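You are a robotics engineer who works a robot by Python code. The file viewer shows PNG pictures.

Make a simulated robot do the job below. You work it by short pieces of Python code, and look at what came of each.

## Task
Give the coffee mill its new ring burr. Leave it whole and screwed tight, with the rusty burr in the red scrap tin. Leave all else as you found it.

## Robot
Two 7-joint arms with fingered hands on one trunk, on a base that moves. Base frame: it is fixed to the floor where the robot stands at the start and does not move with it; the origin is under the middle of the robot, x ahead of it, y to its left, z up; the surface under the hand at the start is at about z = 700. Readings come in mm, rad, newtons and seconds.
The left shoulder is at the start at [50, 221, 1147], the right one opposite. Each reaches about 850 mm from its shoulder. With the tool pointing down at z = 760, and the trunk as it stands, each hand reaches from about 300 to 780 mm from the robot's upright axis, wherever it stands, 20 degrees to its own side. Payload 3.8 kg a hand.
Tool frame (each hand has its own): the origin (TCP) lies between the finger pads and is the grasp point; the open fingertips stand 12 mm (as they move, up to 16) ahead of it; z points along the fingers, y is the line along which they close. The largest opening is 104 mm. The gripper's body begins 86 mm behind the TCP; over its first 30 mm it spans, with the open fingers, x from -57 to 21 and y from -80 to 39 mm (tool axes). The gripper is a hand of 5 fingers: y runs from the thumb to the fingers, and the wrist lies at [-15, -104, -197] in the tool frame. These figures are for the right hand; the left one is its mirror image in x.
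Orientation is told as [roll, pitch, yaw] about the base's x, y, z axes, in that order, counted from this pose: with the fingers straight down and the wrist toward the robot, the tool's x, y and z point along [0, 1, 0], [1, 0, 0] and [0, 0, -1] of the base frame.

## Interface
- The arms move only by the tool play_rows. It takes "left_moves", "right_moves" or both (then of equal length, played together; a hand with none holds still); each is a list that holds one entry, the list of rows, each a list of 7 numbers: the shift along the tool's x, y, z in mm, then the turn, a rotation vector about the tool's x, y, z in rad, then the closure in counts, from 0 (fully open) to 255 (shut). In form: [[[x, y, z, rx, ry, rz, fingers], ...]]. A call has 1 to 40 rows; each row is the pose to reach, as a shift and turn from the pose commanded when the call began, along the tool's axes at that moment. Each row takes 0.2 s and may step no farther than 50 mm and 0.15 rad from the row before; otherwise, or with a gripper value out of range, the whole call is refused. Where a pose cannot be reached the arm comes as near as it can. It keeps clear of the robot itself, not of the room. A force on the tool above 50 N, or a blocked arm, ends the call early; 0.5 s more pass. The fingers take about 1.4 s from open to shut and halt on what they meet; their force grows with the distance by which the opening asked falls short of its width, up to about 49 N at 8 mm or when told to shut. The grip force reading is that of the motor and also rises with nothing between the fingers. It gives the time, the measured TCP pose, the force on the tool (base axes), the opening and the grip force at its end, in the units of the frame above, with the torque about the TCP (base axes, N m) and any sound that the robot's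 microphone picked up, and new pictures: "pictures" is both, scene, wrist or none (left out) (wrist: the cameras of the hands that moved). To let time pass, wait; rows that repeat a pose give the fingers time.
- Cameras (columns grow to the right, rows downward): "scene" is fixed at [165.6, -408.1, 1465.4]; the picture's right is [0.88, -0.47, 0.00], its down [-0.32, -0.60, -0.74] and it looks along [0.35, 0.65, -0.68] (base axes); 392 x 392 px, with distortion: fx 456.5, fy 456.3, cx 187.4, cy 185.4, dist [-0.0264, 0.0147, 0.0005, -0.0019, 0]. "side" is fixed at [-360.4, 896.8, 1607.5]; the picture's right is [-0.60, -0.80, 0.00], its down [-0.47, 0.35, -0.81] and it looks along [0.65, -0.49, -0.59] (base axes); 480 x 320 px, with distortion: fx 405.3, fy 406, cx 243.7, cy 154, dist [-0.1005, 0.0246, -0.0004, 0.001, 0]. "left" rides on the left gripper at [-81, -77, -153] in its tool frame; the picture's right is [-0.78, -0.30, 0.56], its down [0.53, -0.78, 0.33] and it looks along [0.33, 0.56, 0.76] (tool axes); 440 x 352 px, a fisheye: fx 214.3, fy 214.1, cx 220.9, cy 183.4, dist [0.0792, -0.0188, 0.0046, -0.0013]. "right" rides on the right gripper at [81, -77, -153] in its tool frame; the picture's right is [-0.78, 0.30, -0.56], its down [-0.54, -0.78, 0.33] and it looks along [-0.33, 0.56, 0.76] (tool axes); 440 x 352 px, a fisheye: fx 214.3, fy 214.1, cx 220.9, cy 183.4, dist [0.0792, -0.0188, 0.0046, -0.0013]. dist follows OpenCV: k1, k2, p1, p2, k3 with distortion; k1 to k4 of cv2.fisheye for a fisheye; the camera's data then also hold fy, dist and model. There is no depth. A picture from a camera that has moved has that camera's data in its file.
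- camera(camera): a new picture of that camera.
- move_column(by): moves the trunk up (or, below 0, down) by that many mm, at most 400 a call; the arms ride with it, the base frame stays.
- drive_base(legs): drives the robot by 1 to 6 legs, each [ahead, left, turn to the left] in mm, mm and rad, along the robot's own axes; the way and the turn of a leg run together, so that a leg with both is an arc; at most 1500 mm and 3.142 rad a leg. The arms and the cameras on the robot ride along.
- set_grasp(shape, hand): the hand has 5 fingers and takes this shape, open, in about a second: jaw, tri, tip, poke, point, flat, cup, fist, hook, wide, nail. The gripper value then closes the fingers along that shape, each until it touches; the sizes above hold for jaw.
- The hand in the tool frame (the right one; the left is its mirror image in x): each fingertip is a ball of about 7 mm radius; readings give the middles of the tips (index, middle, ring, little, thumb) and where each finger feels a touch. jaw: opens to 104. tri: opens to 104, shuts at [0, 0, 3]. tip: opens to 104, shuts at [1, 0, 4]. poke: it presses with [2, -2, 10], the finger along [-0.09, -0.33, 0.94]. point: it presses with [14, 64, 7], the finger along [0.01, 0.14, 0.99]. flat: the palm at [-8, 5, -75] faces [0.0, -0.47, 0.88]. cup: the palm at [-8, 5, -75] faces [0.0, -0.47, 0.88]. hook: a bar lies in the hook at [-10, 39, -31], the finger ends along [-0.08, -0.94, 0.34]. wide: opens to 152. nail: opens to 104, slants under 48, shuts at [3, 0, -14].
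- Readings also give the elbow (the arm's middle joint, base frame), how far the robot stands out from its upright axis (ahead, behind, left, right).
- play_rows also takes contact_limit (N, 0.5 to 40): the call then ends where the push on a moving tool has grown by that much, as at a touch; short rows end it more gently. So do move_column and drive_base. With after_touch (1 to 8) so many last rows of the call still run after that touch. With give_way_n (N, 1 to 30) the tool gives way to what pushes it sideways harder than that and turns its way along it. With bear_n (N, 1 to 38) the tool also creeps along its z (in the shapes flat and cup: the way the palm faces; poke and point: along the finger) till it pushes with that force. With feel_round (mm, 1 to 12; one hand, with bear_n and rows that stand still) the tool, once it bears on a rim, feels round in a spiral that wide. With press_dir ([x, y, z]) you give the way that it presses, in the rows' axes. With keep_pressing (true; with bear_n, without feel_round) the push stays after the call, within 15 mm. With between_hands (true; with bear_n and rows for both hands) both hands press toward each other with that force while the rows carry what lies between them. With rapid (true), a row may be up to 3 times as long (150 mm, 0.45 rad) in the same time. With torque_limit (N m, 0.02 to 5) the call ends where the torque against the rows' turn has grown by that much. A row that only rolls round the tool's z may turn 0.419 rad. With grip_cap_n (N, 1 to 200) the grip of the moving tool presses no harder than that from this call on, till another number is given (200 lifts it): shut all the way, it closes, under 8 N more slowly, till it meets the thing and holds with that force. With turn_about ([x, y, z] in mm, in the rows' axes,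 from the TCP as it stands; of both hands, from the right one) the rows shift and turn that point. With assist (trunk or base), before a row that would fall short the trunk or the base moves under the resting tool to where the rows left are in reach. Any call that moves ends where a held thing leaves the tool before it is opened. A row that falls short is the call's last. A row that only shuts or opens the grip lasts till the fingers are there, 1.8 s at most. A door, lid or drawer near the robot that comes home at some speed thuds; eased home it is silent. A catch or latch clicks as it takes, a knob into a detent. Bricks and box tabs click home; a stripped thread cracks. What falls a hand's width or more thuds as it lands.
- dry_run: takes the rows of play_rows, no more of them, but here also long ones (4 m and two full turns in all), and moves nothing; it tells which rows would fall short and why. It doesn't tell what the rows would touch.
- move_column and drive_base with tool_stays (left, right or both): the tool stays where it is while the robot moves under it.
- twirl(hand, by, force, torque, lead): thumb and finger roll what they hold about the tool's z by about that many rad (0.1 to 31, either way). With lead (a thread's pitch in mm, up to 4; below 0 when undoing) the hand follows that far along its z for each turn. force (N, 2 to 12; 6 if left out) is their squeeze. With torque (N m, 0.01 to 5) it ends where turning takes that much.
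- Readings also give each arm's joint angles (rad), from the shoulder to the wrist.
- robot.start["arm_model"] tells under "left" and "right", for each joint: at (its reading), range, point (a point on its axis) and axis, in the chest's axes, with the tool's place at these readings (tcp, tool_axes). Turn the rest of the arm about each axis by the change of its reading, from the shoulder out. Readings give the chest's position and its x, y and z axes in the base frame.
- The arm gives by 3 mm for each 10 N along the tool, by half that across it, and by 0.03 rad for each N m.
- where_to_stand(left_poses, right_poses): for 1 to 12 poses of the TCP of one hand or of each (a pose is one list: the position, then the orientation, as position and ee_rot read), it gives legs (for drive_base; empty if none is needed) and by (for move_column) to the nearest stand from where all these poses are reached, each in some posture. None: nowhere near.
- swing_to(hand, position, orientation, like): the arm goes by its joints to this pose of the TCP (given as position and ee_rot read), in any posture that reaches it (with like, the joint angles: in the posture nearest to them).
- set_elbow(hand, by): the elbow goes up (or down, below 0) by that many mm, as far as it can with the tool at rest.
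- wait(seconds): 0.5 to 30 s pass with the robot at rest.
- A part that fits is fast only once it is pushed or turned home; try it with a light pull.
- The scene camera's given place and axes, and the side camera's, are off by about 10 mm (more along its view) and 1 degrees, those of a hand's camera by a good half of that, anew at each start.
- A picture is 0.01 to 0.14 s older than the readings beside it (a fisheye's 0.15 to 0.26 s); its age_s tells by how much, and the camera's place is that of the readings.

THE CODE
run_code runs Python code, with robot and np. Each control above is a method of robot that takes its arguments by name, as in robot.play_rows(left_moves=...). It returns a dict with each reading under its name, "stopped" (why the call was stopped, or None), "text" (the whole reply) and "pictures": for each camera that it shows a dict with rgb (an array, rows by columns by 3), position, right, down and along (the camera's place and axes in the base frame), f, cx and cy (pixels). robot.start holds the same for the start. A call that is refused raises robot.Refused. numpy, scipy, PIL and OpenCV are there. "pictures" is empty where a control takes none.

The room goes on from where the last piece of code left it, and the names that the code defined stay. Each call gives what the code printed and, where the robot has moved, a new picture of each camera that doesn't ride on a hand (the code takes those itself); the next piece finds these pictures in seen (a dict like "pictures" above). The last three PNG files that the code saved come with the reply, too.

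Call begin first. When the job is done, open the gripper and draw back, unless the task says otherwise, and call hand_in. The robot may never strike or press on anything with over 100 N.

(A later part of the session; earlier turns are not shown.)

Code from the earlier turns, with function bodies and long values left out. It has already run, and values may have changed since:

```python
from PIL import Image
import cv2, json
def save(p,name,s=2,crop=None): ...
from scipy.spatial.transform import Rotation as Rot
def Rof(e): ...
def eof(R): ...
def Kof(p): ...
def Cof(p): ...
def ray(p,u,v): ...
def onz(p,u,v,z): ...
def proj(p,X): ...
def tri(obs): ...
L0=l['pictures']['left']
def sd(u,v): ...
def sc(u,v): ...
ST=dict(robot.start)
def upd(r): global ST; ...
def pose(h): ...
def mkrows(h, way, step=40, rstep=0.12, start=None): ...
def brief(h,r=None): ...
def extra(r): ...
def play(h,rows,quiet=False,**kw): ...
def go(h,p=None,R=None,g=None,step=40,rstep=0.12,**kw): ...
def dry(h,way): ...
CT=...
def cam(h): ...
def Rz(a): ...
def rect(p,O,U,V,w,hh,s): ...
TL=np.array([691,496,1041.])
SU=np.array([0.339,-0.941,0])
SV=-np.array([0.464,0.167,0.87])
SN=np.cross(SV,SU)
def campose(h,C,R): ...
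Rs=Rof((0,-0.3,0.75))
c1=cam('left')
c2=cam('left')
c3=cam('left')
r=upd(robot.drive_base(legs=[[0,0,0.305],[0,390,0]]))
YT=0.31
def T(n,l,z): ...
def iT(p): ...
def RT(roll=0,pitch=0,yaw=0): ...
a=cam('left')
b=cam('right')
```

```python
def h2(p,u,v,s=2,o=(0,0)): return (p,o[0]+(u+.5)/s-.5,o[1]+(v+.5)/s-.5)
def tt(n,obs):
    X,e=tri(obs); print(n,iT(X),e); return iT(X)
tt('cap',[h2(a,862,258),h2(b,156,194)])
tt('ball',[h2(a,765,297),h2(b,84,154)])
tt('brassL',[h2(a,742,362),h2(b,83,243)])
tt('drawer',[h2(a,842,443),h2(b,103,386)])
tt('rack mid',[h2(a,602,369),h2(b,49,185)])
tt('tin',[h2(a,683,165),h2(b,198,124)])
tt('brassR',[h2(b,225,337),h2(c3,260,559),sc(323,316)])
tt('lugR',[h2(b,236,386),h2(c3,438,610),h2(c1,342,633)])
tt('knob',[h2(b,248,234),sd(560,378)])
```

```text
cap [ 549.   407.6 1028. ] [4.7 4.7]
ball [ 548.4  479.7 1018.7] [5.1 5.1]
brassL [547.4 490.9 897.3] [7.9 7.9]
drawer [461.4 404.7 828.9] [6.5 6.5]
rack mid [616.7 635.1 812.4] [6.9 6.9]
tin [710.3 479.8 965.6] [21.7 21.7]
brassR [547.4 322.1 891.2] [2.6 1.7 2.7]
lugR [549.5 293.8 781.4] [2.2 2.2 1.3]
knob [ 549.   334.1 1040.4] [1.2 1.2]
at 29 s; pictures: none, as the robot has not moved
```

```python
LV=[L0,c1,c2,c3,a]; RV=[r0 for r0 in [b]]
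def snap(h,w=0.5):
    upd(robot.wait(seconds=w)); p=cam(h); p['tcp']=pose(h); return p
for p,e in [((520,200,1080),(0,0,0.0)),((560,120,1030),(0,-0.3,-0.4)),((520,100,1050),(0.0,0.0,0.6)),((500,230,1000),(0.3,-0.2,0.2)),((560,200,1100),(-0.3,0.1,-0.6)),((480,150,1100),(0,0,0))]:
    go('right',T(*p),RT(*e),0,quiet=True); RV.append(snap('right')); brief('right')
def sheetimg(ps,n=3,s=1):
    ims=[p['rgb'] if isinstance(p,dict) else p for p in ps]
    while len(ims)%n: ims.append(np.zeros_like(ims[0]))
    return np.vstack([np.hstack(ims[i:i+n]) for i in range(0,len(ims),n)])
save(sheetimg(RV[1:]),'r.png',1)
```

```text
right t 30.7 p [ 436.   349.1 1078.8] e [0.001, 0.001, 0.31] F [-1.1, -0.6, -1.1] M [0.0, 0.03, -0.03] gap 103.6 gf 0.1 stop None
right t 32.6 p [ 493.4  283.8 1031.5] e [-0.003, -0.299, -0.089] F [1.0, -0.1, -0.9] M [-0.01, -0.01, -0.02] gap 103.6 gf 0.0 stop None
right t 35.4 p [ 465.   254.1 1049.4] e [0.001, -0.002, 0.909] F [0.2, 0.1, 0.1] M [0.0, -0.03, 0.05] gap 103.6 gf 0.2 stop None
right t 37.4 p [ 406.7  371.5 1000.1] e [0.297, -0.199, 0.509] F [-0.1, 0.4, 0.5] M [0.0, -0.01, 0.0] gap 103.6 gf 0.1 stop None
right t 40.2 p [ 473.   361.2 1100.1] e [-0.291, 0.099, -0.289] F [-0.8, 0.1, 0.0] M [-0.01, -0.02, 0.02] gap 103.6 gf 0.1 stop None
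right t 42.3 p [ 411.3  288.9 1099.2] e [-0.007, 0.003, 0.311] F [0.0, 0.9, 0.1] M [-0.02, 0.02, 0.0] gap 103.6 gf 0.1 stop None
at 42 s; pictures: scene, side, r.png
```

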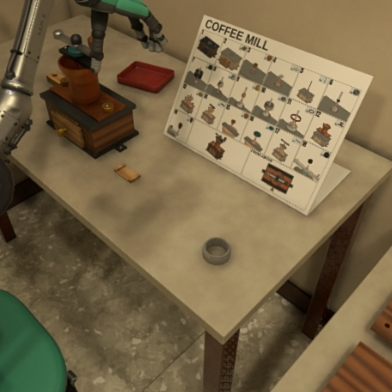

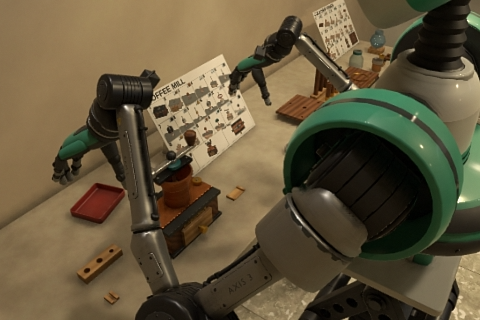

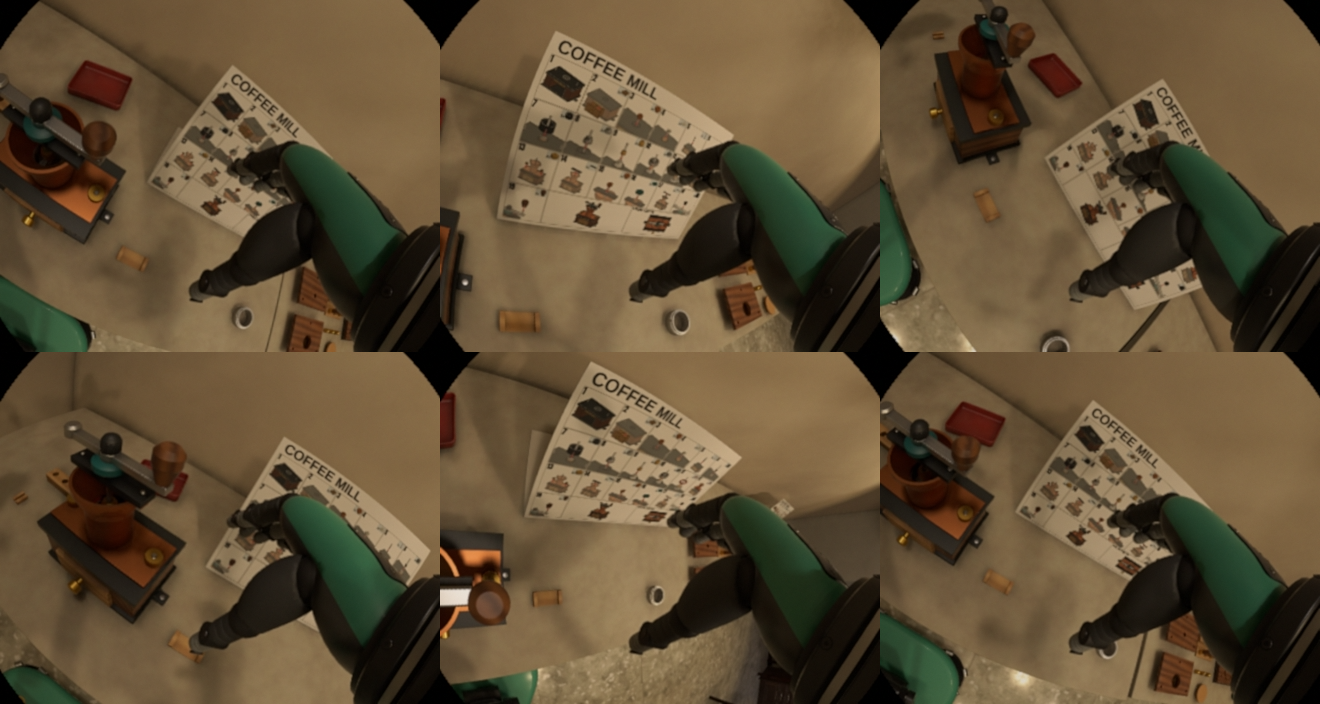

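```python
go('right',T(450,60,1100),RT(),0,quiet=True)
for p,e in [((560,560,1150),(0,0,0.0)),((600,480,1150),(0,0,0.5)),((580,420,1150),(0,0.15,-0.4)),((620,330,1160),(0,0.0,-0.3)),((620,400,1160),(-0.3,0.0,0.2)),((620,520,1150),(0.3,0.2,0.0))]:
    go('left',T(*p),RT(*e),0,quiet=True); LV.append(snap('left')); brief('left')
save(sheetimg(LV[5:]),'l.png',1.3)
```

```text
left t 45.5 p [ 364.4  704.6 1150.2] e [0.001, -0.002, 0.311] F [0.1, 0.5, 0.5] M [0.02, 0.0, -0.02] gap 103.6 gf 0.1 stop None
left t 47.6 p [ 422.4  639.9 1150.2] e [0.003, -0.001, 0.808] F [-0.2, 0.3, -0.6] M [-0.01, 0.0, 0.0] gap 103.6 gf 0.1 stop None
left t 50.1 p [ 425.6  577.4 1149.4] e [-0.001, 0.154, -0.088] F [-0.2, -0.1, -0.2] M [-0.02, -0.02, -0.02] gap 103.6 gf 0.2 stop None
left t 51.7 p [ 490.4  503.9 1160.4] e [-0.007, -0.004, 0.007] F [0.1, 1.5, 0.3] M [-0.01, -0.01, 0.0] gap 103.6 gf 0.1 stop None
left t 53.7 p [ 466.9  570.2 1161.2] e [-0.297, -0.001, 0.513] F [-0.3, 0.7, -0.9] M [0.04, 0.0, 0.0] gap 103.6 gf 0.1 stop None
left t 55.9 p [ 432.4  684.8 1150. ] e [0.299, 0.199, 0.308] F [0.2, -0.5, -0.2] M [0.04, 0.01, -0.04] gap 103.6 gf 0.0 stop None
at 56 s; pictures: scene, side, l.png
```

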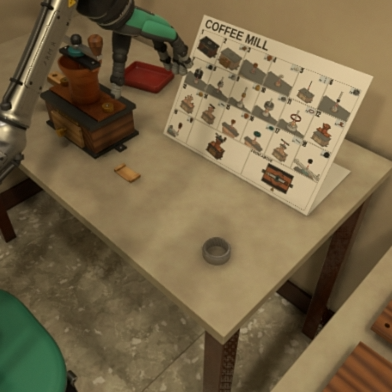

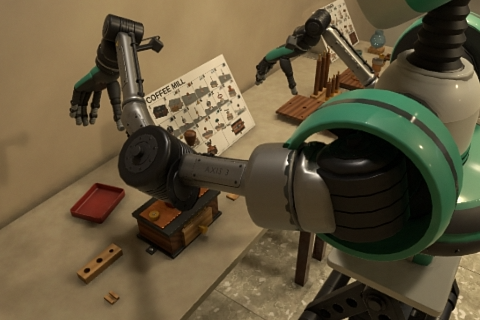

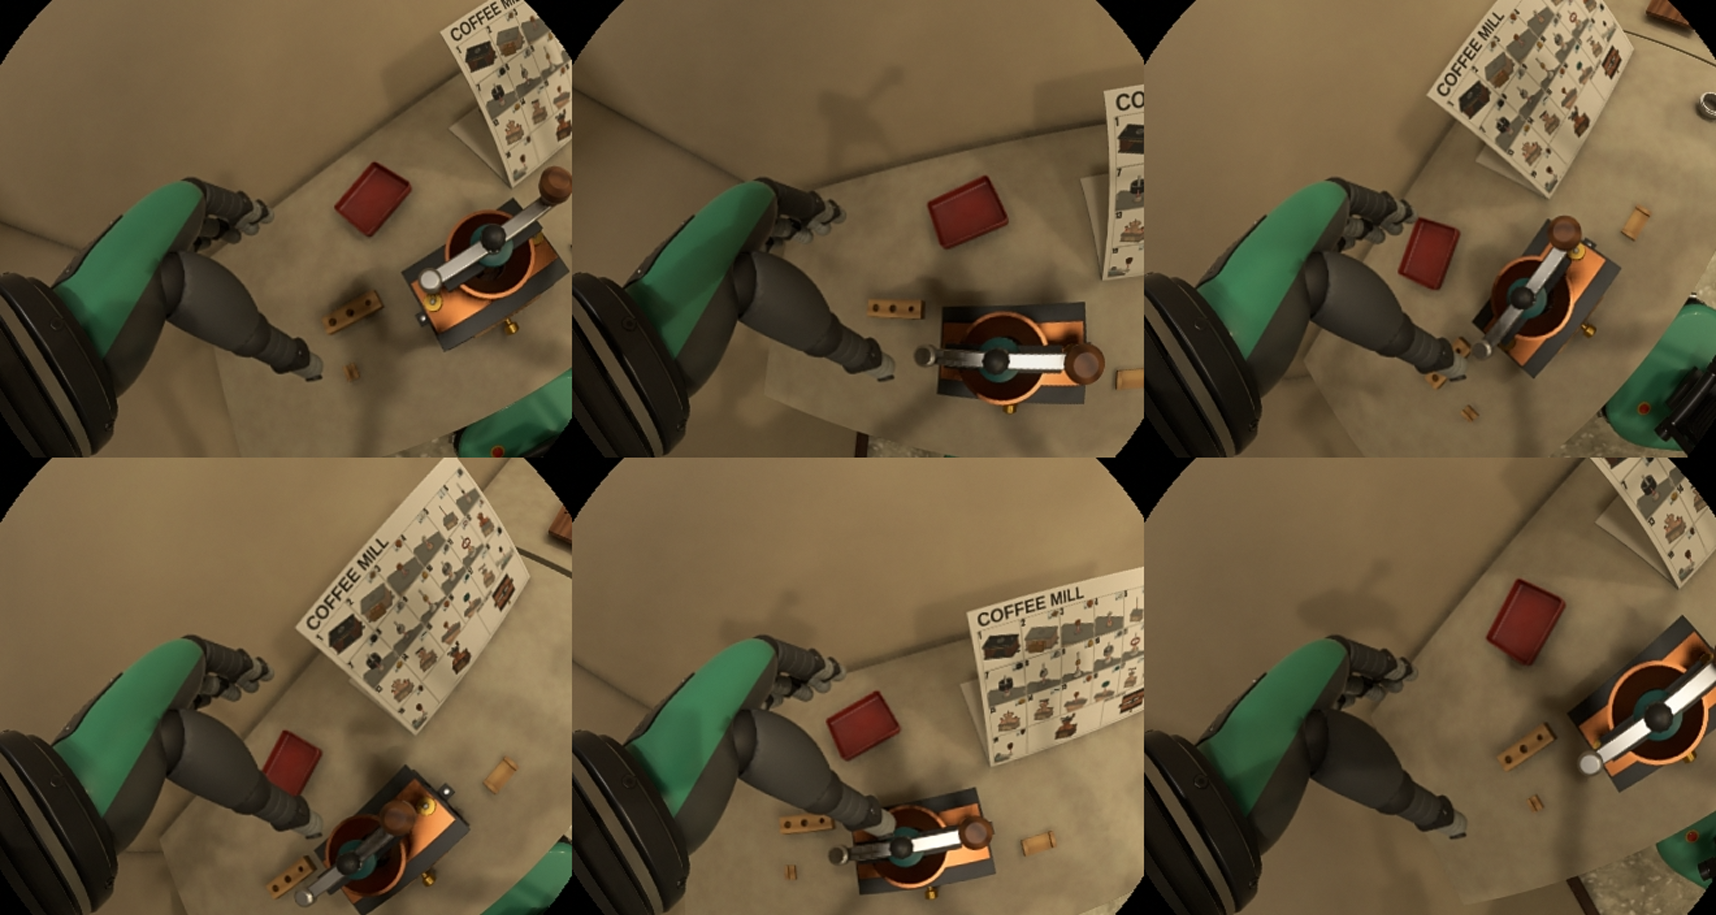

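```python
from scipy.optimize import least_squares
def corr(p,x):
    q=dict(p); C=Cof(p); U,_,Vt=np.linalg.svd(C); C=U@Vt
    q['position']=np.array(p['position'])+C@x[:3]; C=C@Rot.from_rotvec(x[3:6]).as_matrix()
    q['right'],q['down'],q['along']=C.T; return q
def handmask(h):
    ims=np.array([p['rgb'] for p in (LV if h=='left' else RV)],float).mean(3)
    m=(ims.max(0)<75)
    poly=np.array([[0,205],[40,212],[90,165],[140,135],[160,136],[213,160],[212,175],[190,190],[160,195],[200,240],[250,275],[250,295],[210,290],[130,252],[95,305],[90,352],[0,352]])
    if h=='right': poly=np.c_[440-poly[:,0],poly[:,1]]
    M=np.zeros((352,440),np.uint8); cv2.fillPoly(M,[poly.astype(np.int32)],1)
    return cv2.dilate((M|m).astype(np.uint8),np.ones((7,7)))==0
MK={h:handmask(h) for h in('left','right')}
views=[('left',p) for p in LV]+[('right',p) for p in RV]
XC={'left':np.zeros(6),'right':np.zeros(6)}
def gray(a): return cv2.cvtColor(a,cv2.COLOR_RGB2GRAY).astype(np.float32)
def rectg(h,p,O,U,V):
    q=corr(p,XC[h]); g=rect(q,O,U,V,480,360,1.0); q2=dict(q); q2['rgb']=MK[h].astype(np.uint8)*255
    m=rect(q2,O,U,V,480,360,1.0)>250
    return cv2.GaussianBlur(gray(g),(0,0),1.3),m,q
def match(O,U,V,W):
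    rs=[rectg(h,p,O,U,V) for h,p in views]; g0,m0,_=rs[8]; obs=[]; pts=[]
    cs=[(30+u,30+v) for u in (40,108,176,244,312,380) for v in (65,132,200)]+[(30+u,30+20) for u in (35,90,150)]+[(70,295),(200,295),(375,295)]
    for u,v in cs:
        s=22; t=g0[v-s:v+s+1,u-s:u+s+1]
        if not m0[v-s:v+s+1,u-s:u+s+1].all(): continue
        k=len(pts); pts.append(O+u*U+v*V)
        for i,(g,m,q) in enumerate(rs):
            w=g[v-s-W:v+s+1+W,u-s-W:u+s+1+W]; c=cv2.matchTemplate(w,t,cv2.TM_CCOEFF_NORMED)
            y,x=np.unravel_index(c.argmax(),c.shape)
            if c.max()<0.8 or min(x,y)==0 or max(x,y)==2*W: continue
            if not m[v+y-W-s:v+y-W+s+1,u+x-W-s:u+x-W+s+1].all(): continue
            dx=0.5*(c[y,x-1]-c[y,x+1])/(c[y,x-1]-2*c[y,x]+c[y,x+1]); dy=0.5*(c[y-1,x]-c[y+1,x])/(c[y-1,x]-2*c[y,x]+c[y+1,x])
            obs.append((i,k,proj(q,O+(u+x-W+dx)*U+(v+y-W+dy)*V)[0]))
    return np.array(pts),obs
def ba(pts,obs):
    byv={}
    for i,k,uv in obs: byv.setdefault(i,[]).append((k,*uv))
    byv={i:np.array(v) for i,v in byv.items()}
    def f(x):
        Pn=x[12:].reshape(-1,3); out=[]
        for i,v in byv.items():
            h,p=views[i]; q=corr(p,x[:6]*SCL if h=='left' else x[6:12]*SCL)
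            out.append((proj(q,Pn[v[:,0].astype(int)])-v[:,1:]).ravel())
        out.append(x[:12]*0.03); out.append((Pn-pts).ravel()*0.001)
        return np.concatenate(out)
    s=least_squares(f,np.r_[XC['left']/SCL,XC['right']/SCL,pts.ravel()],loss='soft_l1',f_scale=0.5)
    XC['left']=s.x[:6]*SCL;XC['right']=s.x[6:12]*SCL; res=s.fun; j=0
    for i,v in byv.items():
        e=res[j:j+2*len(v)].reshape(-1,2); j+=2*len(v); print(i,len(v),np.round(e.mean(0),2).tolist(),round(np.sqrt((e**2).mean()),2),end=' | ')
    print(); print({h:np.round(x,4).tolist() for h,x in XC.items()})
    return s.x[12:].reshape(-1,3)
SCL=np.array([1,1,1,.002,.002,.002])
O=TL-30*SU-30*SV;U=SU/np.linalg.norm(SU);V=SV/np.linalg.norm(SV)
for it,W in enumerate([22,8,5]):
    pts,obs=match(O,U,V,W); Pn=ba(pts,obs)
    c=Pn.mean(0); n=np.linalg.svd(Pn-c)[2][2]
    O=O-n*((O-c)@n); U=U-n*(U@n);U/=np.linalg.norm(U); V=V-n*(V@n);V-=U*(U@V);V/=np.linalg.norm(V)
    print('plane rms',np.std((Pn-c)@n),np.round(n,3).tolist())
```

```text
3 8 [0.13, -0.14] 0.24 | 5 11 [-0.14, 0.33] 0.27 | 7 21 [-0.23, 0.05] 0.21 | 8 24 [0.19, -0.09] 0.18 | 9 21 [0.14, -0.07] 0.17 | 11 11 [-0.01, 0.33] 0.25 | 12 10 [-0.03, 0.49] 0.36 | 14 7 [-0.0, -0.56] 0.42 | 17 11 [0.56, -0.32] 0.46 | 10 3 [-0.14, -0.34] 0.26 | 16 18 [-0.07, -0.02] 0.15 | 6 2 [-1.09, 0.56] 0.87 | 13 14 [-0.14, -0.05] 0.18 | 1 13 [-0.18, 0.22] 0.23 | 0 12 [0.06, -0.0] 0.12 | 2 11 [0.08, -0.19] 0.18 | 15 3 [-0.29, 0.06] 0.32 | 
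{'left': [4.9007, 2.4516, -2.5589, -0.0137, 0.0018, 0.0152], 'right': [-4.3163, -2.8562, 3.4769, -0.0151, 0.0129, 0.0049]}
plane rms 0.42790701178814416 [0.815, 0.287, -0.503]
3 8 [0.1, -0.07] 0.2 | 5 10 [-0.15, 0.33] 0.27 | 7 20 [-0.23, 0.08] 0.21 | 8 24 [0.18, -0.1] 0.18 | 9 19 [0.15, -0.07] 0.17 | 11 11 [0.02, 0.33] 0.25 | 12 8 [-0.02, 0.51] 0.38 | 14 6 [-0.09, -0.55] 0.41 | 16 18 [-0.05, -0.02] 0.12 | 17 11 [0.57, -0.34] 0.48 | 10 3 [-0.18, -0.31] 0.26 | 13 14 [-0.14, -0.04] 0.18 | 1 12 [-0.18, 0.21] 0.22 | 0 11 [0.05, -0.03] 0.1 | 2 10 [0.06, -0.2] 0.18 | 15 4 [-0.36, 0.13] 0.39 | 6 1 [-1.05, 0.42] 0.8 | 
{'left': [4.962, 2.6301, -2.7167, -0.0136, 0.0018, 0.0152], 'right': [-4.2823, -2.8616, 3.5176, -0.0154, 0.0129, 0.0052]}
plane rms 0.4518187207023796 [0.815, 0.287, -0.504]
3 8 [0.1, -0.07] 0.19 | 5 10 [-0.15, 0.33] 0.27 | 7 20 [-0.22, 0.08] 0.21 | 8 24 [0.18, -0.1] 0.17 | 9 19 [0.14, -0.07] 0.17 | 11 11 [0.02, 0.33] 0.25 | 12 8 [-0.02, 0.51] 0.38 | 14 6 [-0.08, -0.53] 0.39 | 16 18 [-0.05, -0.02] 0.13 | 17 11 [0.57, -0.33] 0.47 | 10 3 [-0.18, -0.31] 0.26 | 13 14 [-0.14, -0.05] 0.18 | 1 12 [-0.18, 0.21] 0.22 | 0 11 [0.05, -0.03] 0.1 | 2 10 [0.05, -0.2] 0.17 | 15 4 [-0.36, 0.13] 0.38 | 6 1 [-1.05, 0.42] 0.8 | 
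{'left': [4.9745, 2.6684, -2.7169, -0.0135, 0.0018, 0.0152], 'right': [-4.295, -2.8965, 3.5059, -0.0155, 0.0128, 0.0052]}
plane rms 0.45299140243985964 [0.815, 0.287, -0.504]
at 56 s; pictures: none, as the robot has not moved
```

```python
LC=[corr(p,XC['left']) for p in LV]; RC=[corr(p,XC['right']) for p in RV]
def snap(h,w=0.5):
    if w: upd(robot.wait(seconds=w))
    p=cam(h); q=corr(p,XC[h]); q['raw']=p; q['tcp']=pose(h); return q
EN=T(1,0,0);EL=T(0,1,0);EZ=np.array([0,0,1.])
def ticks(im,s,u0,du,v0,dv,st=10):
    im=im.copy(); H,W=im.shape[:2]
    for val in np.arange(-2000,2000,st):
        x=(val-u0)*du*s
        if 0<=x<W:
            cv2.line(im,(int(round(x)),0),(int(round(x)),6),(0,255,255),1)
            if val%(2*st)==0: cv2.putText(im,str(val),(int(x)-12,18),0,0.38,(0,255,255),1,cv2.LINE_AA)
        y=(val-v0)*dv*s
        if 0<=y<H:
            cv2.line(im,(0,int(round(y))),(6,int(round(y))),(0,255,255),1)
            if val%(2*st)==0: cv2.putText(im,str(val),(8,int(y)+4),0,0.38,(0,255,255),1,cv2.LINE_AA)
    return im
def gam(a,g=0.7): return (255*(a/255.)**g).astype(np.uint8)
def top(p,n,l,z,w=120,hh=None,s=4,g=0.7,circ=()):
    hh=hh or w
    im=gam(rect(p,T(n+hh/2,l+w/2,z),-EL,-EN,w,hh,s),g); im=ticks(im,s,l+w/2,-1,n+hh/2,-1)
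    cv2.drawMarker(im,(int(w*s/2),int(hh*s/2)),(0,255,0),0,12,1)
    for r_ in circ: cv2.circle(im,(int(w*s/2),int(hh*s/2)),int(r_*s),(0,255,0),1,cv2.LINE_AA)
    return im
def side(p,n,l,z,w=120,hh=None,s=4,g=0.7,U=None):
    # vertical plane through (n,l), facing the camera unless U given
    hh=hh or w; c=T(n,l,z)
    if U is None:
        d=c-p['position']; d[2]=0; d/=np.linalg.norm(d); U=np.cross(d,EZ)
    im=gam(rect(p,c-U*w/2+EZ*hh/2,U,-EZ,w,hh,s),g); im=ticks(im,s,-w/2,1,z+hh/2,-1)
    cv2.drawMarker(im,(int(w*s/2),int(hh*s/2)),(0,255,0),0,12,1); return im
def out(ims,name='a.png',n=3): Image.fromarray(sheetimg(list(ims),n)).save(name)
tt('cap',[h2(LC[4],862,258),h2(RC[0],156,194)])
tt('ball',[h2(LC[4],765,297),h2(RC[0],84,154)])
tt('brassL',[h2(LC[4],742,362),h2(RC[0],83,243)])
tt('drawer',[h2(LC[4],842,443),h2(RC[0],103,386)])
tt('rack mid',[h2(LC[4],602,369),h2(RC[0],49,185)])
tt('brassR',[h2(RC[0],225,337),h2(LC[3],260,559)])
tt('lugR',[h2(RC[0],236,386),h2(LC[3],438,610),h2(LC[1],342,633)])
out([top(p,549,406,1020,220,140,3) for p in [LC[5],LC[6],LC[7],LC[8],LC[10],RC[1]]],n=2)
```

```text
cap [ 544.1  402.9 1025.8] [0.8 0.8]
ball [ 545.2  474.4 1014.3] [0.8 0.8]
brassL [544.  486.3 891.2] [0.3 0.3]
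drawer [455.9 401.4 827.1] [1.8 1.8]
rack mid [617.8 633.3 796.4] [2. 2.]
brassR [544.2 318.6 890.6] [0.9 0.9]
lugR [544.4 287.2 783.6] [2.  1.3 2. ]
at 56 s; pictures: a.png
```

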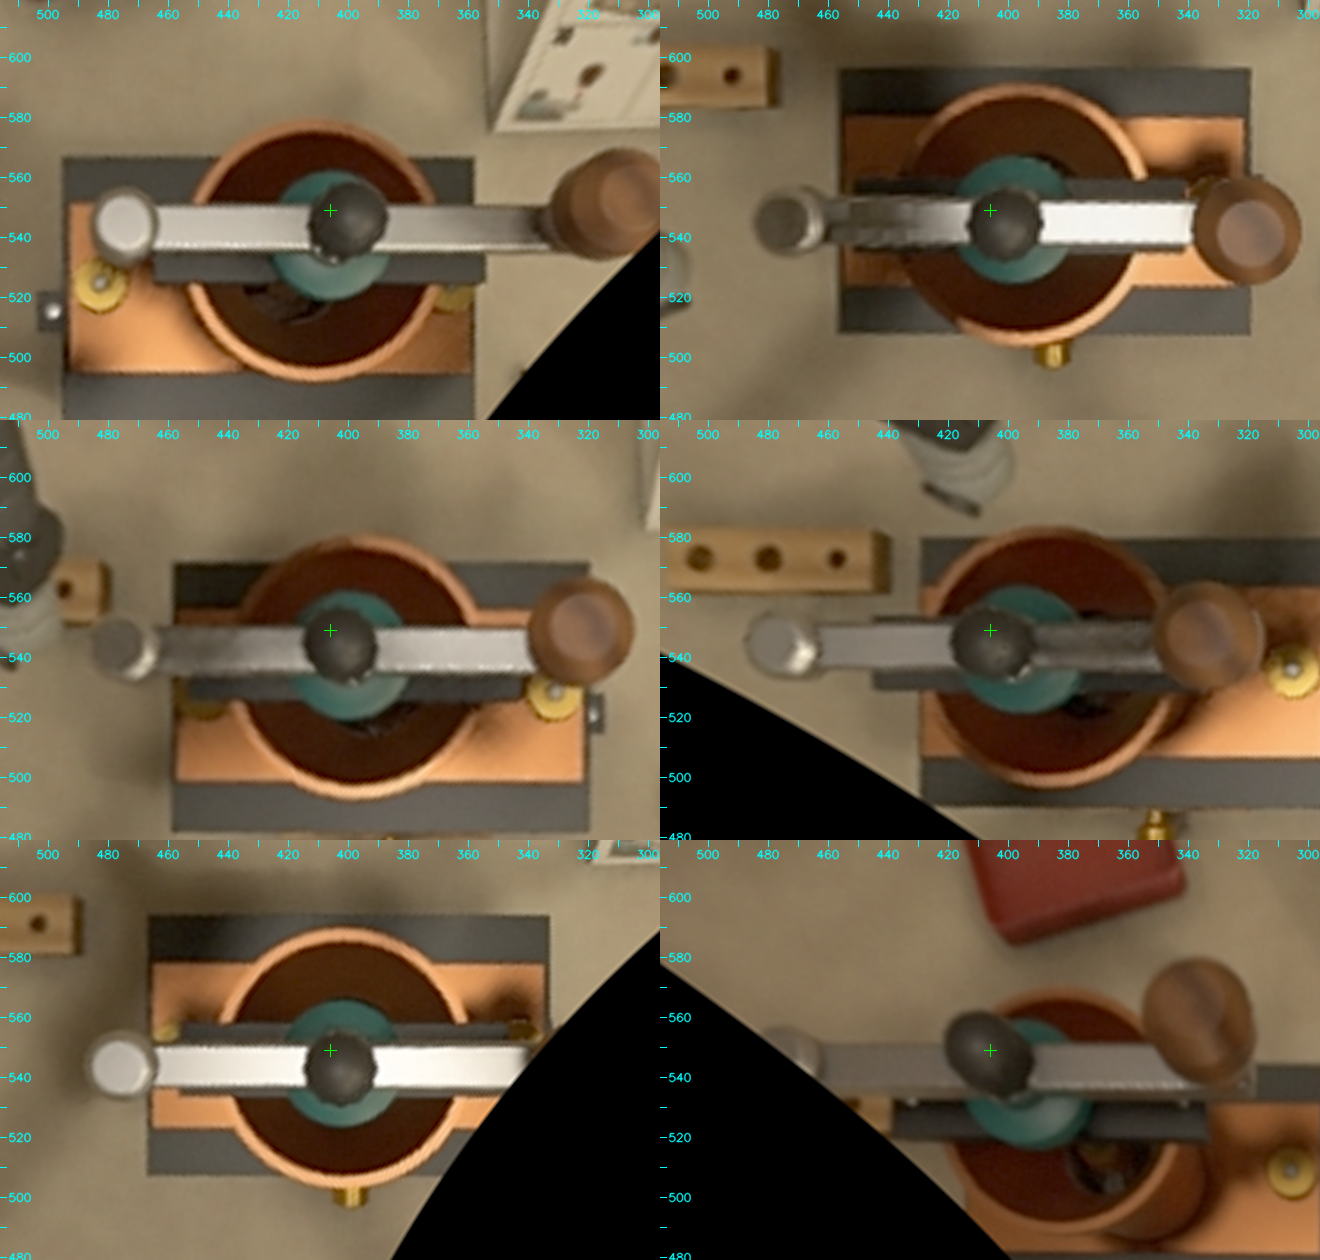

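```python
AM=robot.start['arm_model']
def fk(h,q):
    m=AM[h]; Rr=np.eye(3); t=np.zeros(3); J=[]
    for i in range(7):
        ax=np.array(m['axis'][i]);ax=ax/np.linalg.norm(ax); pt=np.array(m['point'][i])
        J.append((Rr@pt+t,Rr@ax))
        Q=cv2.Rodrigues(ax*(q[i]-m['at'][i]))[0]; t=Rr@(pt-Q@pt)+t; Rr=Rr@Q
    Cc=np.array(ST['chest axes']).T; c0=np.array(ST['chest position'])
    return Cc@(Rr@np.array(m['tcp'])+t)+c0, Cc@Rr@np.array(m['tool_axes']).T, [(Cc@p+c0,Cc@a_) for p,a_ in J]
def ik(h,p,R,q0=None,it=40):
    q=np.array(q0 if q0 is not None else ST[h+'_joint angles'],float); rg=np.array(AM[h]['range'])
    for _ in range(it):
        pp,RR,J=fk(h,q); e=np.r_[(p-pp)/300,cv2.Rodrigues(R@RR.T)[0].ravel()]
        if np.linalg.norm(e)<2e-3: break
        Jm=np.array([np.r_[np.cross(a_,pp-o)/300,a_] for o,a_ in J]).T
        lim=(q<=rg[:,0]+0.051)|(q>=rg[:,1]-0.051)
        dq=Jm.T@np.linalg.solve(Jm@Jm.T+0.003*np.eye(6),e)
        bad=((q<=rg[:,0]+0.051)&(dq<0))|((q>=rg[:,1]-0.051)&(dq>0))
        if bad.any(): Jm[:,bad]=0; dq=Jm.T@np.linalg.solve(Jm@Jm.T+0.003*np.eye(6),e)
        q=np.clip(q+dq*min(1,0.4/np.abs(dq).max()),rg[:,0]+0.05,rg[:,1]-0.05)
    return q,np.linalg.norm(e),J
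for h in('left','right'): print(fk(h,ST[h+'_joint angles'])[0],pose(h)[0],fk(h,ST[h+'_joint angles'])[2][3][0],ST[h+'_elbow'])
def handsph(h):
    S=[[6,59,3,9],[-11,59,4,9],[-28,60,0,9],[-43,57,-19,9],[0,-60,2,9],[0,-50,-35,14],[0,-35,-70,22],[0,60,-30,16],[-30,60,-35,16],[-5,40,-70,24],[-35,35,-75,22],[-17,0,-100,42],[-17,-40,-130,45],[-15,-104,-197,55],[81,-77,-153,25],[40,-100,-185,25]]
    S=np.array(S,float)
    if h=='left': S[:,0]*=-1
    return S
AX=np.array([544.2,402.5])
BOX={'base':([475,295,770],[613,510,895]),'hop':([495,354,880],[593,451,1000]),'crank':([526,305,985],[562,488,1065]),'table':([350,-170,700],[950,1000,778]),'rack':([600,575,770],[636,690,800]),'tin':([740,420,770],[870,570,800])}
def clear(pts,rad):
    q=pts@Rz(-YT).T; best=(1e9,None)
    for k,(lo,hi) in BOX.items():
        d=(np.linalg.norm(np.maximum(np.maximum(np.array(lo)-q,q-np.array(hi)),0),axis=1)-rad).min()
        if d<best[0]: best=(d,k)
    r_=pts-TL; u=np.clip(r_@SU,0,420); v=np.clip(r_@SV,0,300); d=(np.linalg.norm(r_-u[:,None]*SU-v[:,None]*SV,axis=1)-rad).min()
    if d<best[0]: best=(d,'sheet')
    return best
def hclear(h,p,R):
    S=handsph(h); return clear(p+S[:,:3]@R.T,S[:,3])
def aclear(J):
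    e,w=J[3][0],J[5][0]; s=J[1][0]
    return clear(np.array([e+(w-e)*t for t in np.linspace(0,1,7)]+[e+(s-e)*t for t in (.3,.6)]),np.array([70,55,45,40,40,45,55,55,60]))
def findview(h,C,X,N=1500,minc=30,maxoff=0.75,Rpref=None,seed=0):
    rng=np.random.default_rng(seed); d=X-C; d/=np.linalg.norm(d); res=[]; Rpref=RT() if Rpref is None else Rpref
    p0=dict(LV[0] if h=='left' else RV[0]); p0.update(position=np.zeros(3),right=np.array([1,0,0.]),down=np.array([0,1,0.]),along=np.array([0,0,1.]))
    mk=cv2.erode(MK[h].astype(np.uint8),np.ones((61,61)))
    for _ in range(N):
        R=Rot.from_rotvec(rng.normal(size=3)*0.7).as_matrix()@Rpref
        dc=(R@CT[h][1]).T@d
        if dc[2]<np.cos(maxoff): continue
        u,v=proj(p0,dc)[0]
        if not(40<u<400 and 40<v<312) or not mk[int(v),int(u)]: continue
        p=campose(h,C,R); c=hclear(h,p,R)
        if c[0]<minc: continue
        res.append((np.linalg.norm(Rot.from_matrix(R@Rpref.T).as_rotvec())+0.5*np.arccos(dc[2]),p,R,c))
    res.sort(key=lambda x:x[0]); outl=[]
    for cst,p,R,c in res[:25]:
        q,e,J=ik(h,p,R)
        if e<0.01 and aclear(J)[0]>30:
            outl.append((p,R)); print(iT(p),np.round(eof(Rz(-YT)@R),2).tolist(),c,aclear(J),np.round(q,2).tolist())
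            if len(outl)==3: break
    return outl
v1=findview('left',T(420,400,1020),T(544,402,1000),N=6000)
print(); v2=findview('left',T(420,450,1020),T(544,402,1000),N=6000)
print(); v3=findview('left',T(440,330,1020),T(544,402,1000),N=6000)
```

```text
[ 432.8  682.9 1148.7] [ 432.4  684.8 1150. ] [  85.6  709.6 1253.7] [83.7, 711.7, 1257.5]
[ 410.9  193.4 1101. ] [ 410.6  194.9 1102.9] [  85.7   30.4 1095.2] [85.7, 30.6, 1093.7]
[ 565.7  419.2 1139.6] [1.84, -0.02, -0.9] (np.float64(33.83395523054497), 'crank') (np.float64(122.42096095145368), 'hop') [1.31, 0.3, -1.93, 1.65, -0.56, -1.57, 0.26]


[461.8 496.4 932. ] [0.08, -0.53, 0.86] (np.float64(33.27410976628392), 'hop') (np.float64(110.47014007824299), 'hop') [0.5, 0.15, -1.11, 1.49, -0.65, -1.95, 1.65]
[456.1 509.1 960.3] [0.29, -0.59, 0.74] (np.float64(38.25345840347388), 'hop') (np.float64(111.61771419089013), 'hop') [0.41, 0.07, -0.97, 1.5, -0.92, -1.95, 1.34]
[466.6 503.  947.4] [0.08, -0.63, 0.86] (np.float64(33.26233089041431), 'base') (np.float64(110.70970599528562), 'hop') [0.47, 0.13, -1.08, 1.48, -0.81, -1.95, 1.6]
at 56 s; pictures: none, as the robot has not moved
```

```python
v1=findview('left',T(390,420,1040),T(544,402,1000),N=6000,minc=35,maxoff=0.8)
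print(); v2=findview('left',T(400,450,1030),T(544,402,1000),N=6000,minc=35,maxoff=0.85)
print(); v3=findview('left',T(500,570,1030),T(544,402,1000),N=6000,minc=35,maxoff=0.85,Rpref=RT(0,0,-1))
```

```text
[515.7 555.3 997.7] [0.22, -0.76, 0.17] (np.float64(37.40257736925424), 'crank') (np.float64(143.7123808809582), 'hop') [0.53, 0.67, -1.19, 1.9, -0.7, -1.43, 1.47]
[517.8 551.1 991.3] [0.08, -0.79, 0.27] (np.float64(39.984229116141215), 'crank') (np.float64(141.88696484175546), 'hop') [0.48, 0.65, -1.15, 1.87, -0.76, -1.39, 1.57]
[ 537.9  532.3 1002.5] [-0.36, -0.95, 0.53] (np.float64(36.12243041249416), 'crank') (np.float64(130.49383286264754), 'hop') [0.35, 0.58, -1.02, 1.76, -1.09, -1.2, 1.92]

[544.2 553.7 964. ] [0.12, -0.65, 0.03] (np.float64(37.81879645273705), 'crank') (np.float64(130.60320119077), 'hop') [0.41, 0.69, -0.98, 1.82, -0.6, -1.03, 1.41]
[539.4 562.6 968.4] [0.1, -0.69, 0.11] (np.float64(46.91090847942412), 'crank') (np.float64(133.58065747607782), 'hop') [0.42, 0.7, -1.01, 1.83, -0.66, -1.11, 1.49]
[ 559.6  551.  1014.7] [0.09, -0.99, 0.04] (np.float64(40.025794741423596), 'crank') (np.float64(129.36913763968033), 'hop') [0.37, 0.67, -0.97, 1.78, -1.06, -1.0, 1.71]

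[649.8 492.  944.2] [0.25, -0.42, -1.24] (np.float64(35.803171249506725), 'base') (np.float64(103.77224231865202), 'crank') [0.88, 0.34, -0.76, 0.76, 1.84, -0.82, -1.6]
[659.3 485.2 972.2] [0.3, -0.6, -1.24] (np.float64(38.6357877206008), 'crank') (np.float64(111.81856719517293), 'crank') [0.83, 0.35, -0.7, 0.79, 2.03, -0.78, -1.76]
[661.4 497.8 961.8] [0.12, -0.64, -1.01] (np.float64(37.789672943437), 'base') (np.float64(121.38114053817173), 'crank') [0.79, 0.35, -0.65, 0.78, 2.03, -0.74, -1.63]
at 56 s; pictures: none, as the robot has not moved
```

```python
def pathclear(h,way):
    p0,Ra=pose(h); q=ST[h+'_joint angles']; worst=(1e9,); wa=(1e9,); em=0
    for row in mkrows(h,way,25,0.1):
        p=p0+Ra@row[:3]; R=Ra@Rot.from_rotvec(row[3:6]).as_matrix(); q,e,J=ik(h,p,R,q); em=max(em,e)
        worst=min(worst,hclear(h,p,R)); wa=min(wa,aclear(J))
    print('clear hand',round(worst[0]),worst[1],'arm',round(wa[0]),wa[1],'ikerr',round(em,3)); return worst[0],wa[0],em
def safego(h,way,minc=25,**kw):
    c=pathclear(h,way)
    if c[0]<minc or c[1]<minc: print('NOT MOVED'); return None
    rows=mkrows(h,way,kw.pop('step',35),0.12)
    d=robot.dry_run(**{h+'_moves':[rows]})['text']
    if 'every row is in reach' not in d: print('NOT MOVED',d); return None
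    return play(h,rows,**kw)
VA=(T(539.4,562.6,968.4),RT(0.1,-0.69,0.11))
safego('left',[(T(540,620,1100),RT(0.1,-0.5,0.1),0),(*VA,0)])
A=snap('left'); save(A,'l.png',2); out([side(A,544.2,402.5,985,200,170,6,U=-EL)],n=1)
```

```text
clear hand 47 crank arm 134 hop ikerr 0.0
left t 59.4 p [342.5 700.9 969.3] e [0.1, -0.688, 0.423] F [0.1, 0.7, -0.1] M [0.0, 0.01, -0.02] gap 103.6 gf 0.1 stop None
   > left joints allow a turn about the tool's z of: [1.745, -2.618]
at 60 s; pictures: scene, side, l.png, a.png
```

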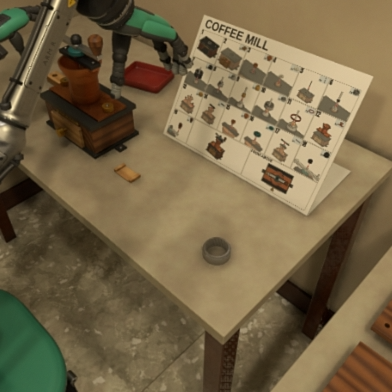

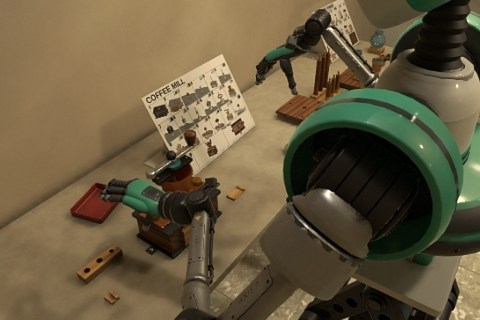

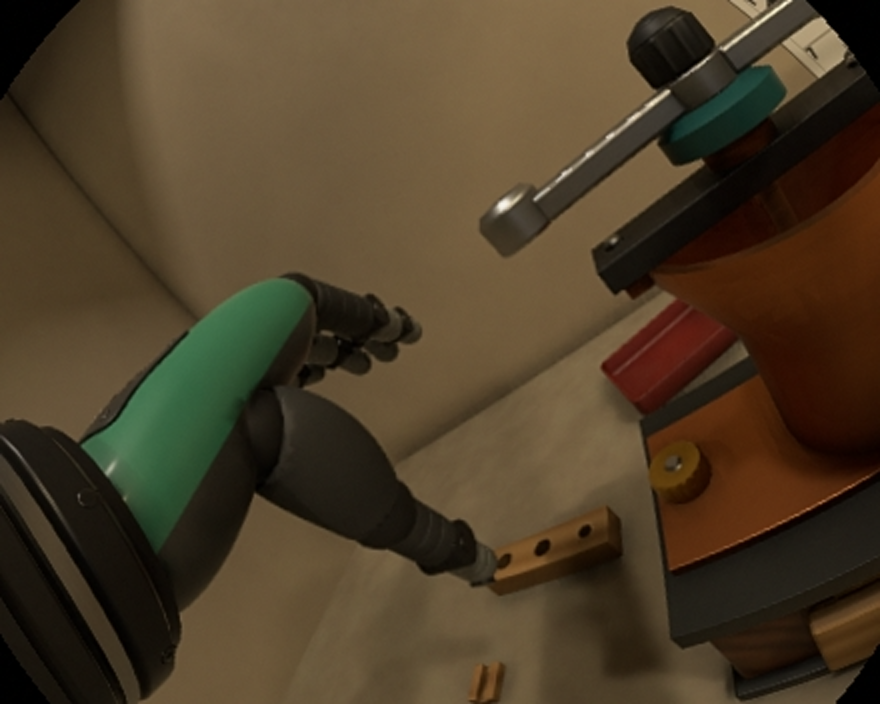

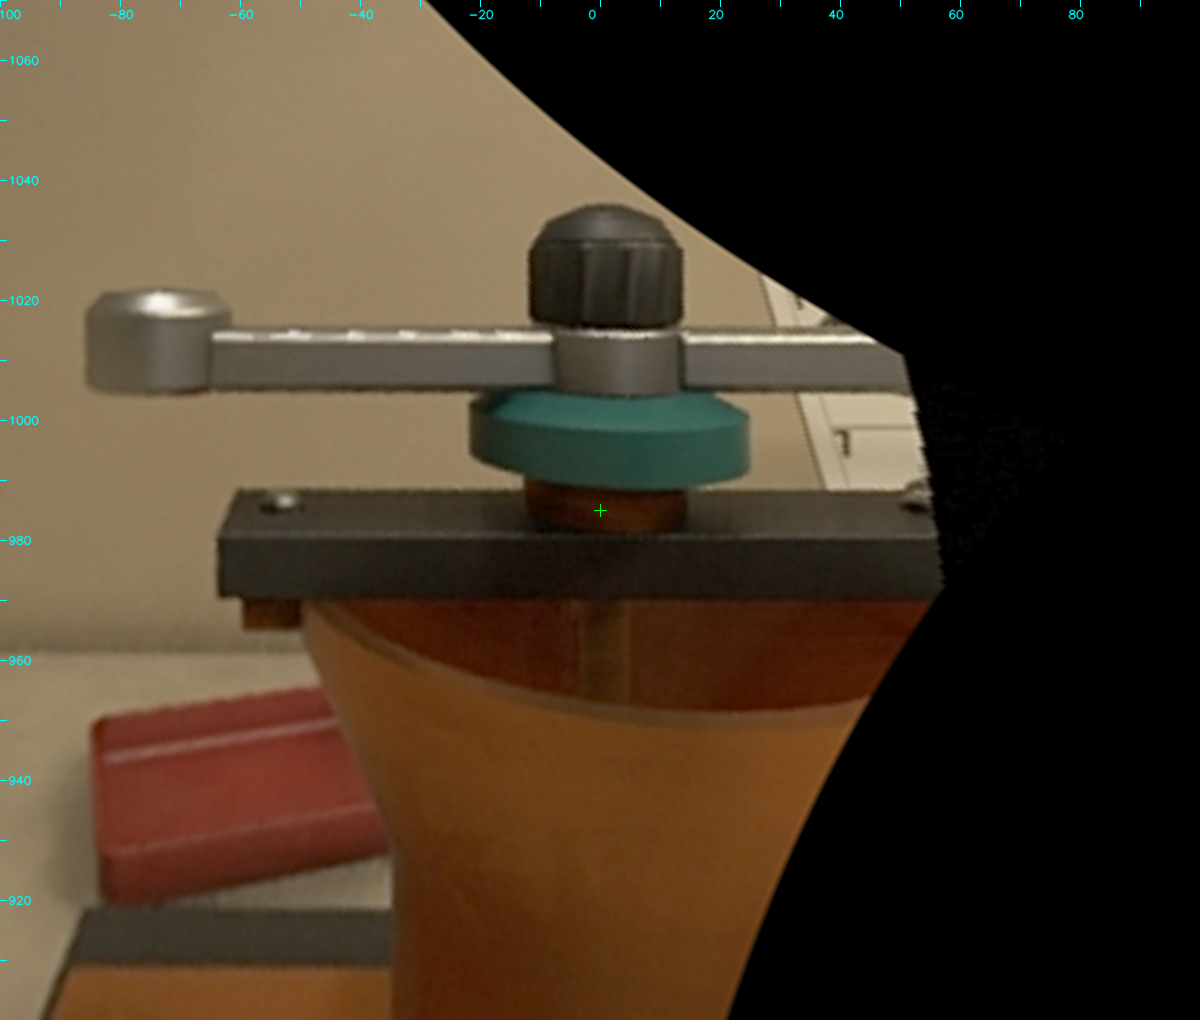

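```python
import time
r=upd(robot.set_grasp(shape='tip',hand='right')); print(r['right_fingertips'],r['right_finger_gap'])
for g in (60,120,160,200,255,120):
    r=go('right',None,None,g,quiet=True); print(g,r['right_finger_gap'],r['right_fingertips'])
B=snap('right'); save(B,'r.png')
VA=(T(535,575,1010),RT(0.1,-0.85,-0.02))
print(campose('left',[0,0,0],VA[1]), iT(VA[0]+VA[1]@CT['left'][0]))
safego('left',[(*VA,0)])
A=snap('left'); save(A,'l.png',2)
```

```text
[[0.0, 57.4, 1.8], [-8.1, -2.8, -41.6], [-24.7, -8.3, -50.3], [-37.0, -8.8, -57.2], [0.0, -58.3, 1.6]] 103.5
60 75.8 [[-0.6, 46.2, 3.8], [-9.2, -3.7, -46.8], [-25.4, -6.7, -55.4], [-36.4, -8.2, -62.5], [0.0, -46.7, 2.9]]
120 55.6 [[-0.4, 34.9, 3.5], [-9.2, -3.7, -46.8], [-24.9, -6.7, -54.3], [-36.0, -7.5, -61.6], [-0.3, -36.1, 3.4]]
160 37.2 [[0.5, 26.9, 4.2], [-9.2, -3.7, -46.8], [-24.9, -6.7, -54.3], [-35.7, -7.9, -62.4], [-0.1, -27.0, 3.3]]
200 17.7 [[0.1, 15.8, 3.8], [-9.2, -3.7, -46.8], [-25.8, -6.7, -56.3], [-37.2, -8.5, -62.0], [0.0, -15.7, 2.4]]
255 0.0 [[3.2, -1.4, 1.8], [-9.0, -4.3, -50.2], [-24.7, -7.3, -58.5], [-35.2, -7.9, -63.7], [-6.4, 3.9, -1.4]]
120 53.3 [[0.4, 33.9, 4.9], [-8.4, -4.1, -46.5], [-23.9, -7.0, -55.0], [-36.9, -7.2, -61.6], [0.2, -36.3, 3.0]]
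[125.1 137.4 -37.3] [ 374.   482.3 1047.3]
clear hand 52 crank arm 146 hop ikerr 0.0
left t 69.3 p [ 332.9  710.4 1007.6] e [0.109, -0.849, 0.281] F [-0.3, 1.1, -0.7] M [0.01, 0.0, -0.01] gap 103.6 gf 0.1 stop None
   > left joints allow a turn about the tool's z of: [1.745, -2.618]
at 70 s; pictures: scene, side, r.png, l.png
```

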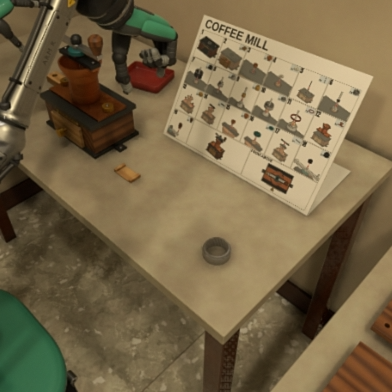

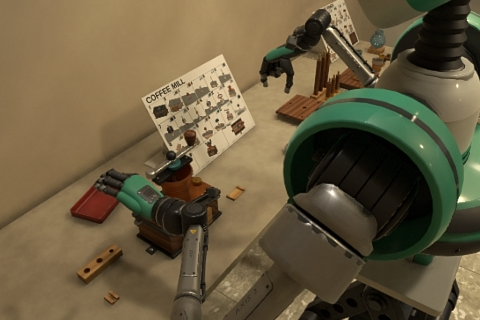

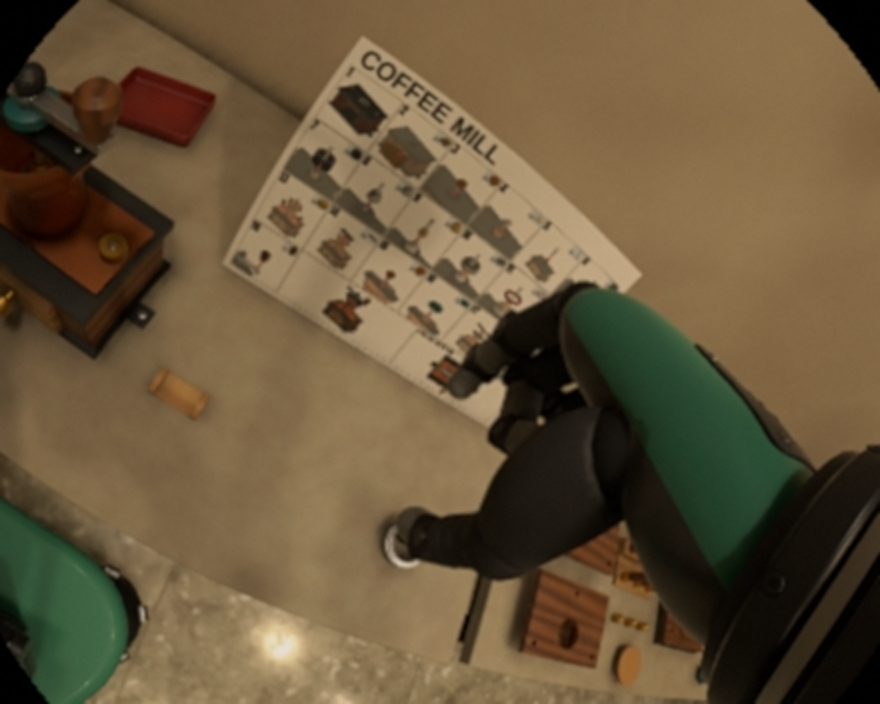

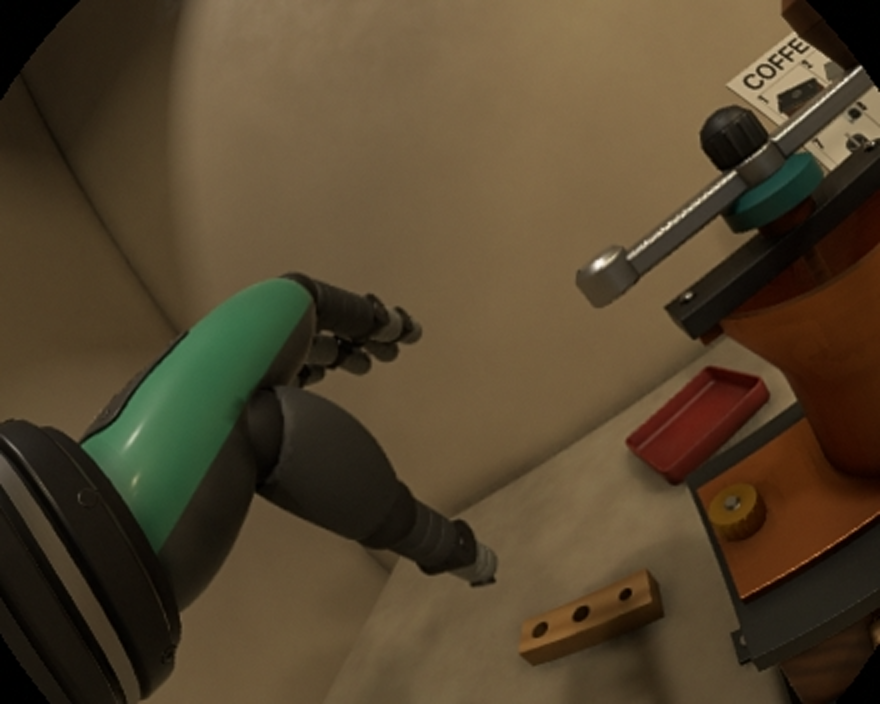

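```python
def settle(h,p,R,tol=0.5,n=3):
    for i in range(n):
        q,Q=pose(h)
        if np.linalg.norm(q-p)<tol and np.linalg.norm(Rot.from_matrix(Q.T@R).as_rotvec())<0.006: break
        go(h,p,R,quiet=True); upd(robot.wait(seconds=0.5))
def tb(h):
    p,R=pose(h); print(h,'T',iT(p),'e',np.round(eof(Rz(-YT)@R),3).tolist(),'F',iT(ST[h+'_ft_force']),'M',ST[h+'_moment'],'gap',ST[h+'_finger_gap'],'gf',ST[h+'_grip_force'],'stop',ST.get('stopped'))
def tips(h): 
    p,R=pose(h); return p+np.array(ST[h+'_fingertips'])@R.T
def mark(p,Xs,s=2,crop=None,g=0.8):
    a=gam(p['rgb'],g); o=np.zeros(2)
    if crop: a=a[crop[1]:crop[3],crop[0]:crop[2]]; o=np.array(crop[:2])
    a=cv2.resize(np.ascontiguousarray(a),None,fx=s,fy=s,interpolation=cv2.INTER_CUBIC)
    for uv in (proj(p,Xs) if len(Xs) else []): cv2.drawMarker(a,tuple(int(round(x)) for x in (uv-o+.5)*s-.5),(0,255,0),0,8,1)
    return a
RG=RT(0,0,0.3)
go('right',T(544.2,402.5,1110),RG,140,quiet=True); tb('right')
go('right',T(544.2,402.5,1065),RG,140,quiet=True,contact_limit=4); tb('right')
A=snap('left');B=snap('right'); tb('right')
out([mark(A,tips('right')[[0,4]],3,(240,0,440,200)),mark(B,[*tips('right')[[0,4]],T(544.2,402.5,1036)],3,(120,130,320,330))],n=2)
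```

```text
right T [ 545.6  402.5 1107.6] e [-0.004, -0.003, 0.294] F [-0.2 -0.9 -0.1] M [-0.01, 0.04, 0.02] gap 43.5 gf 0.0 stop None
right T [ 542.4  402.5 1063.4] e [0.0, 0.0, 0.302] F [-0.7  0.1 -1.1] M [0.0, -0.01, -0.02] gap 43.5 gf 0.1 stop None
right T [ 542.6  402.3 1063.7] e [0.0, 0.0, 0.3] F [-0.3  0.4  0. ] M [-0.02, -0.01, 0.0] gap 43.5 gf 0.0 stop None
at 76 s; pictures: scene, side, a.png
```

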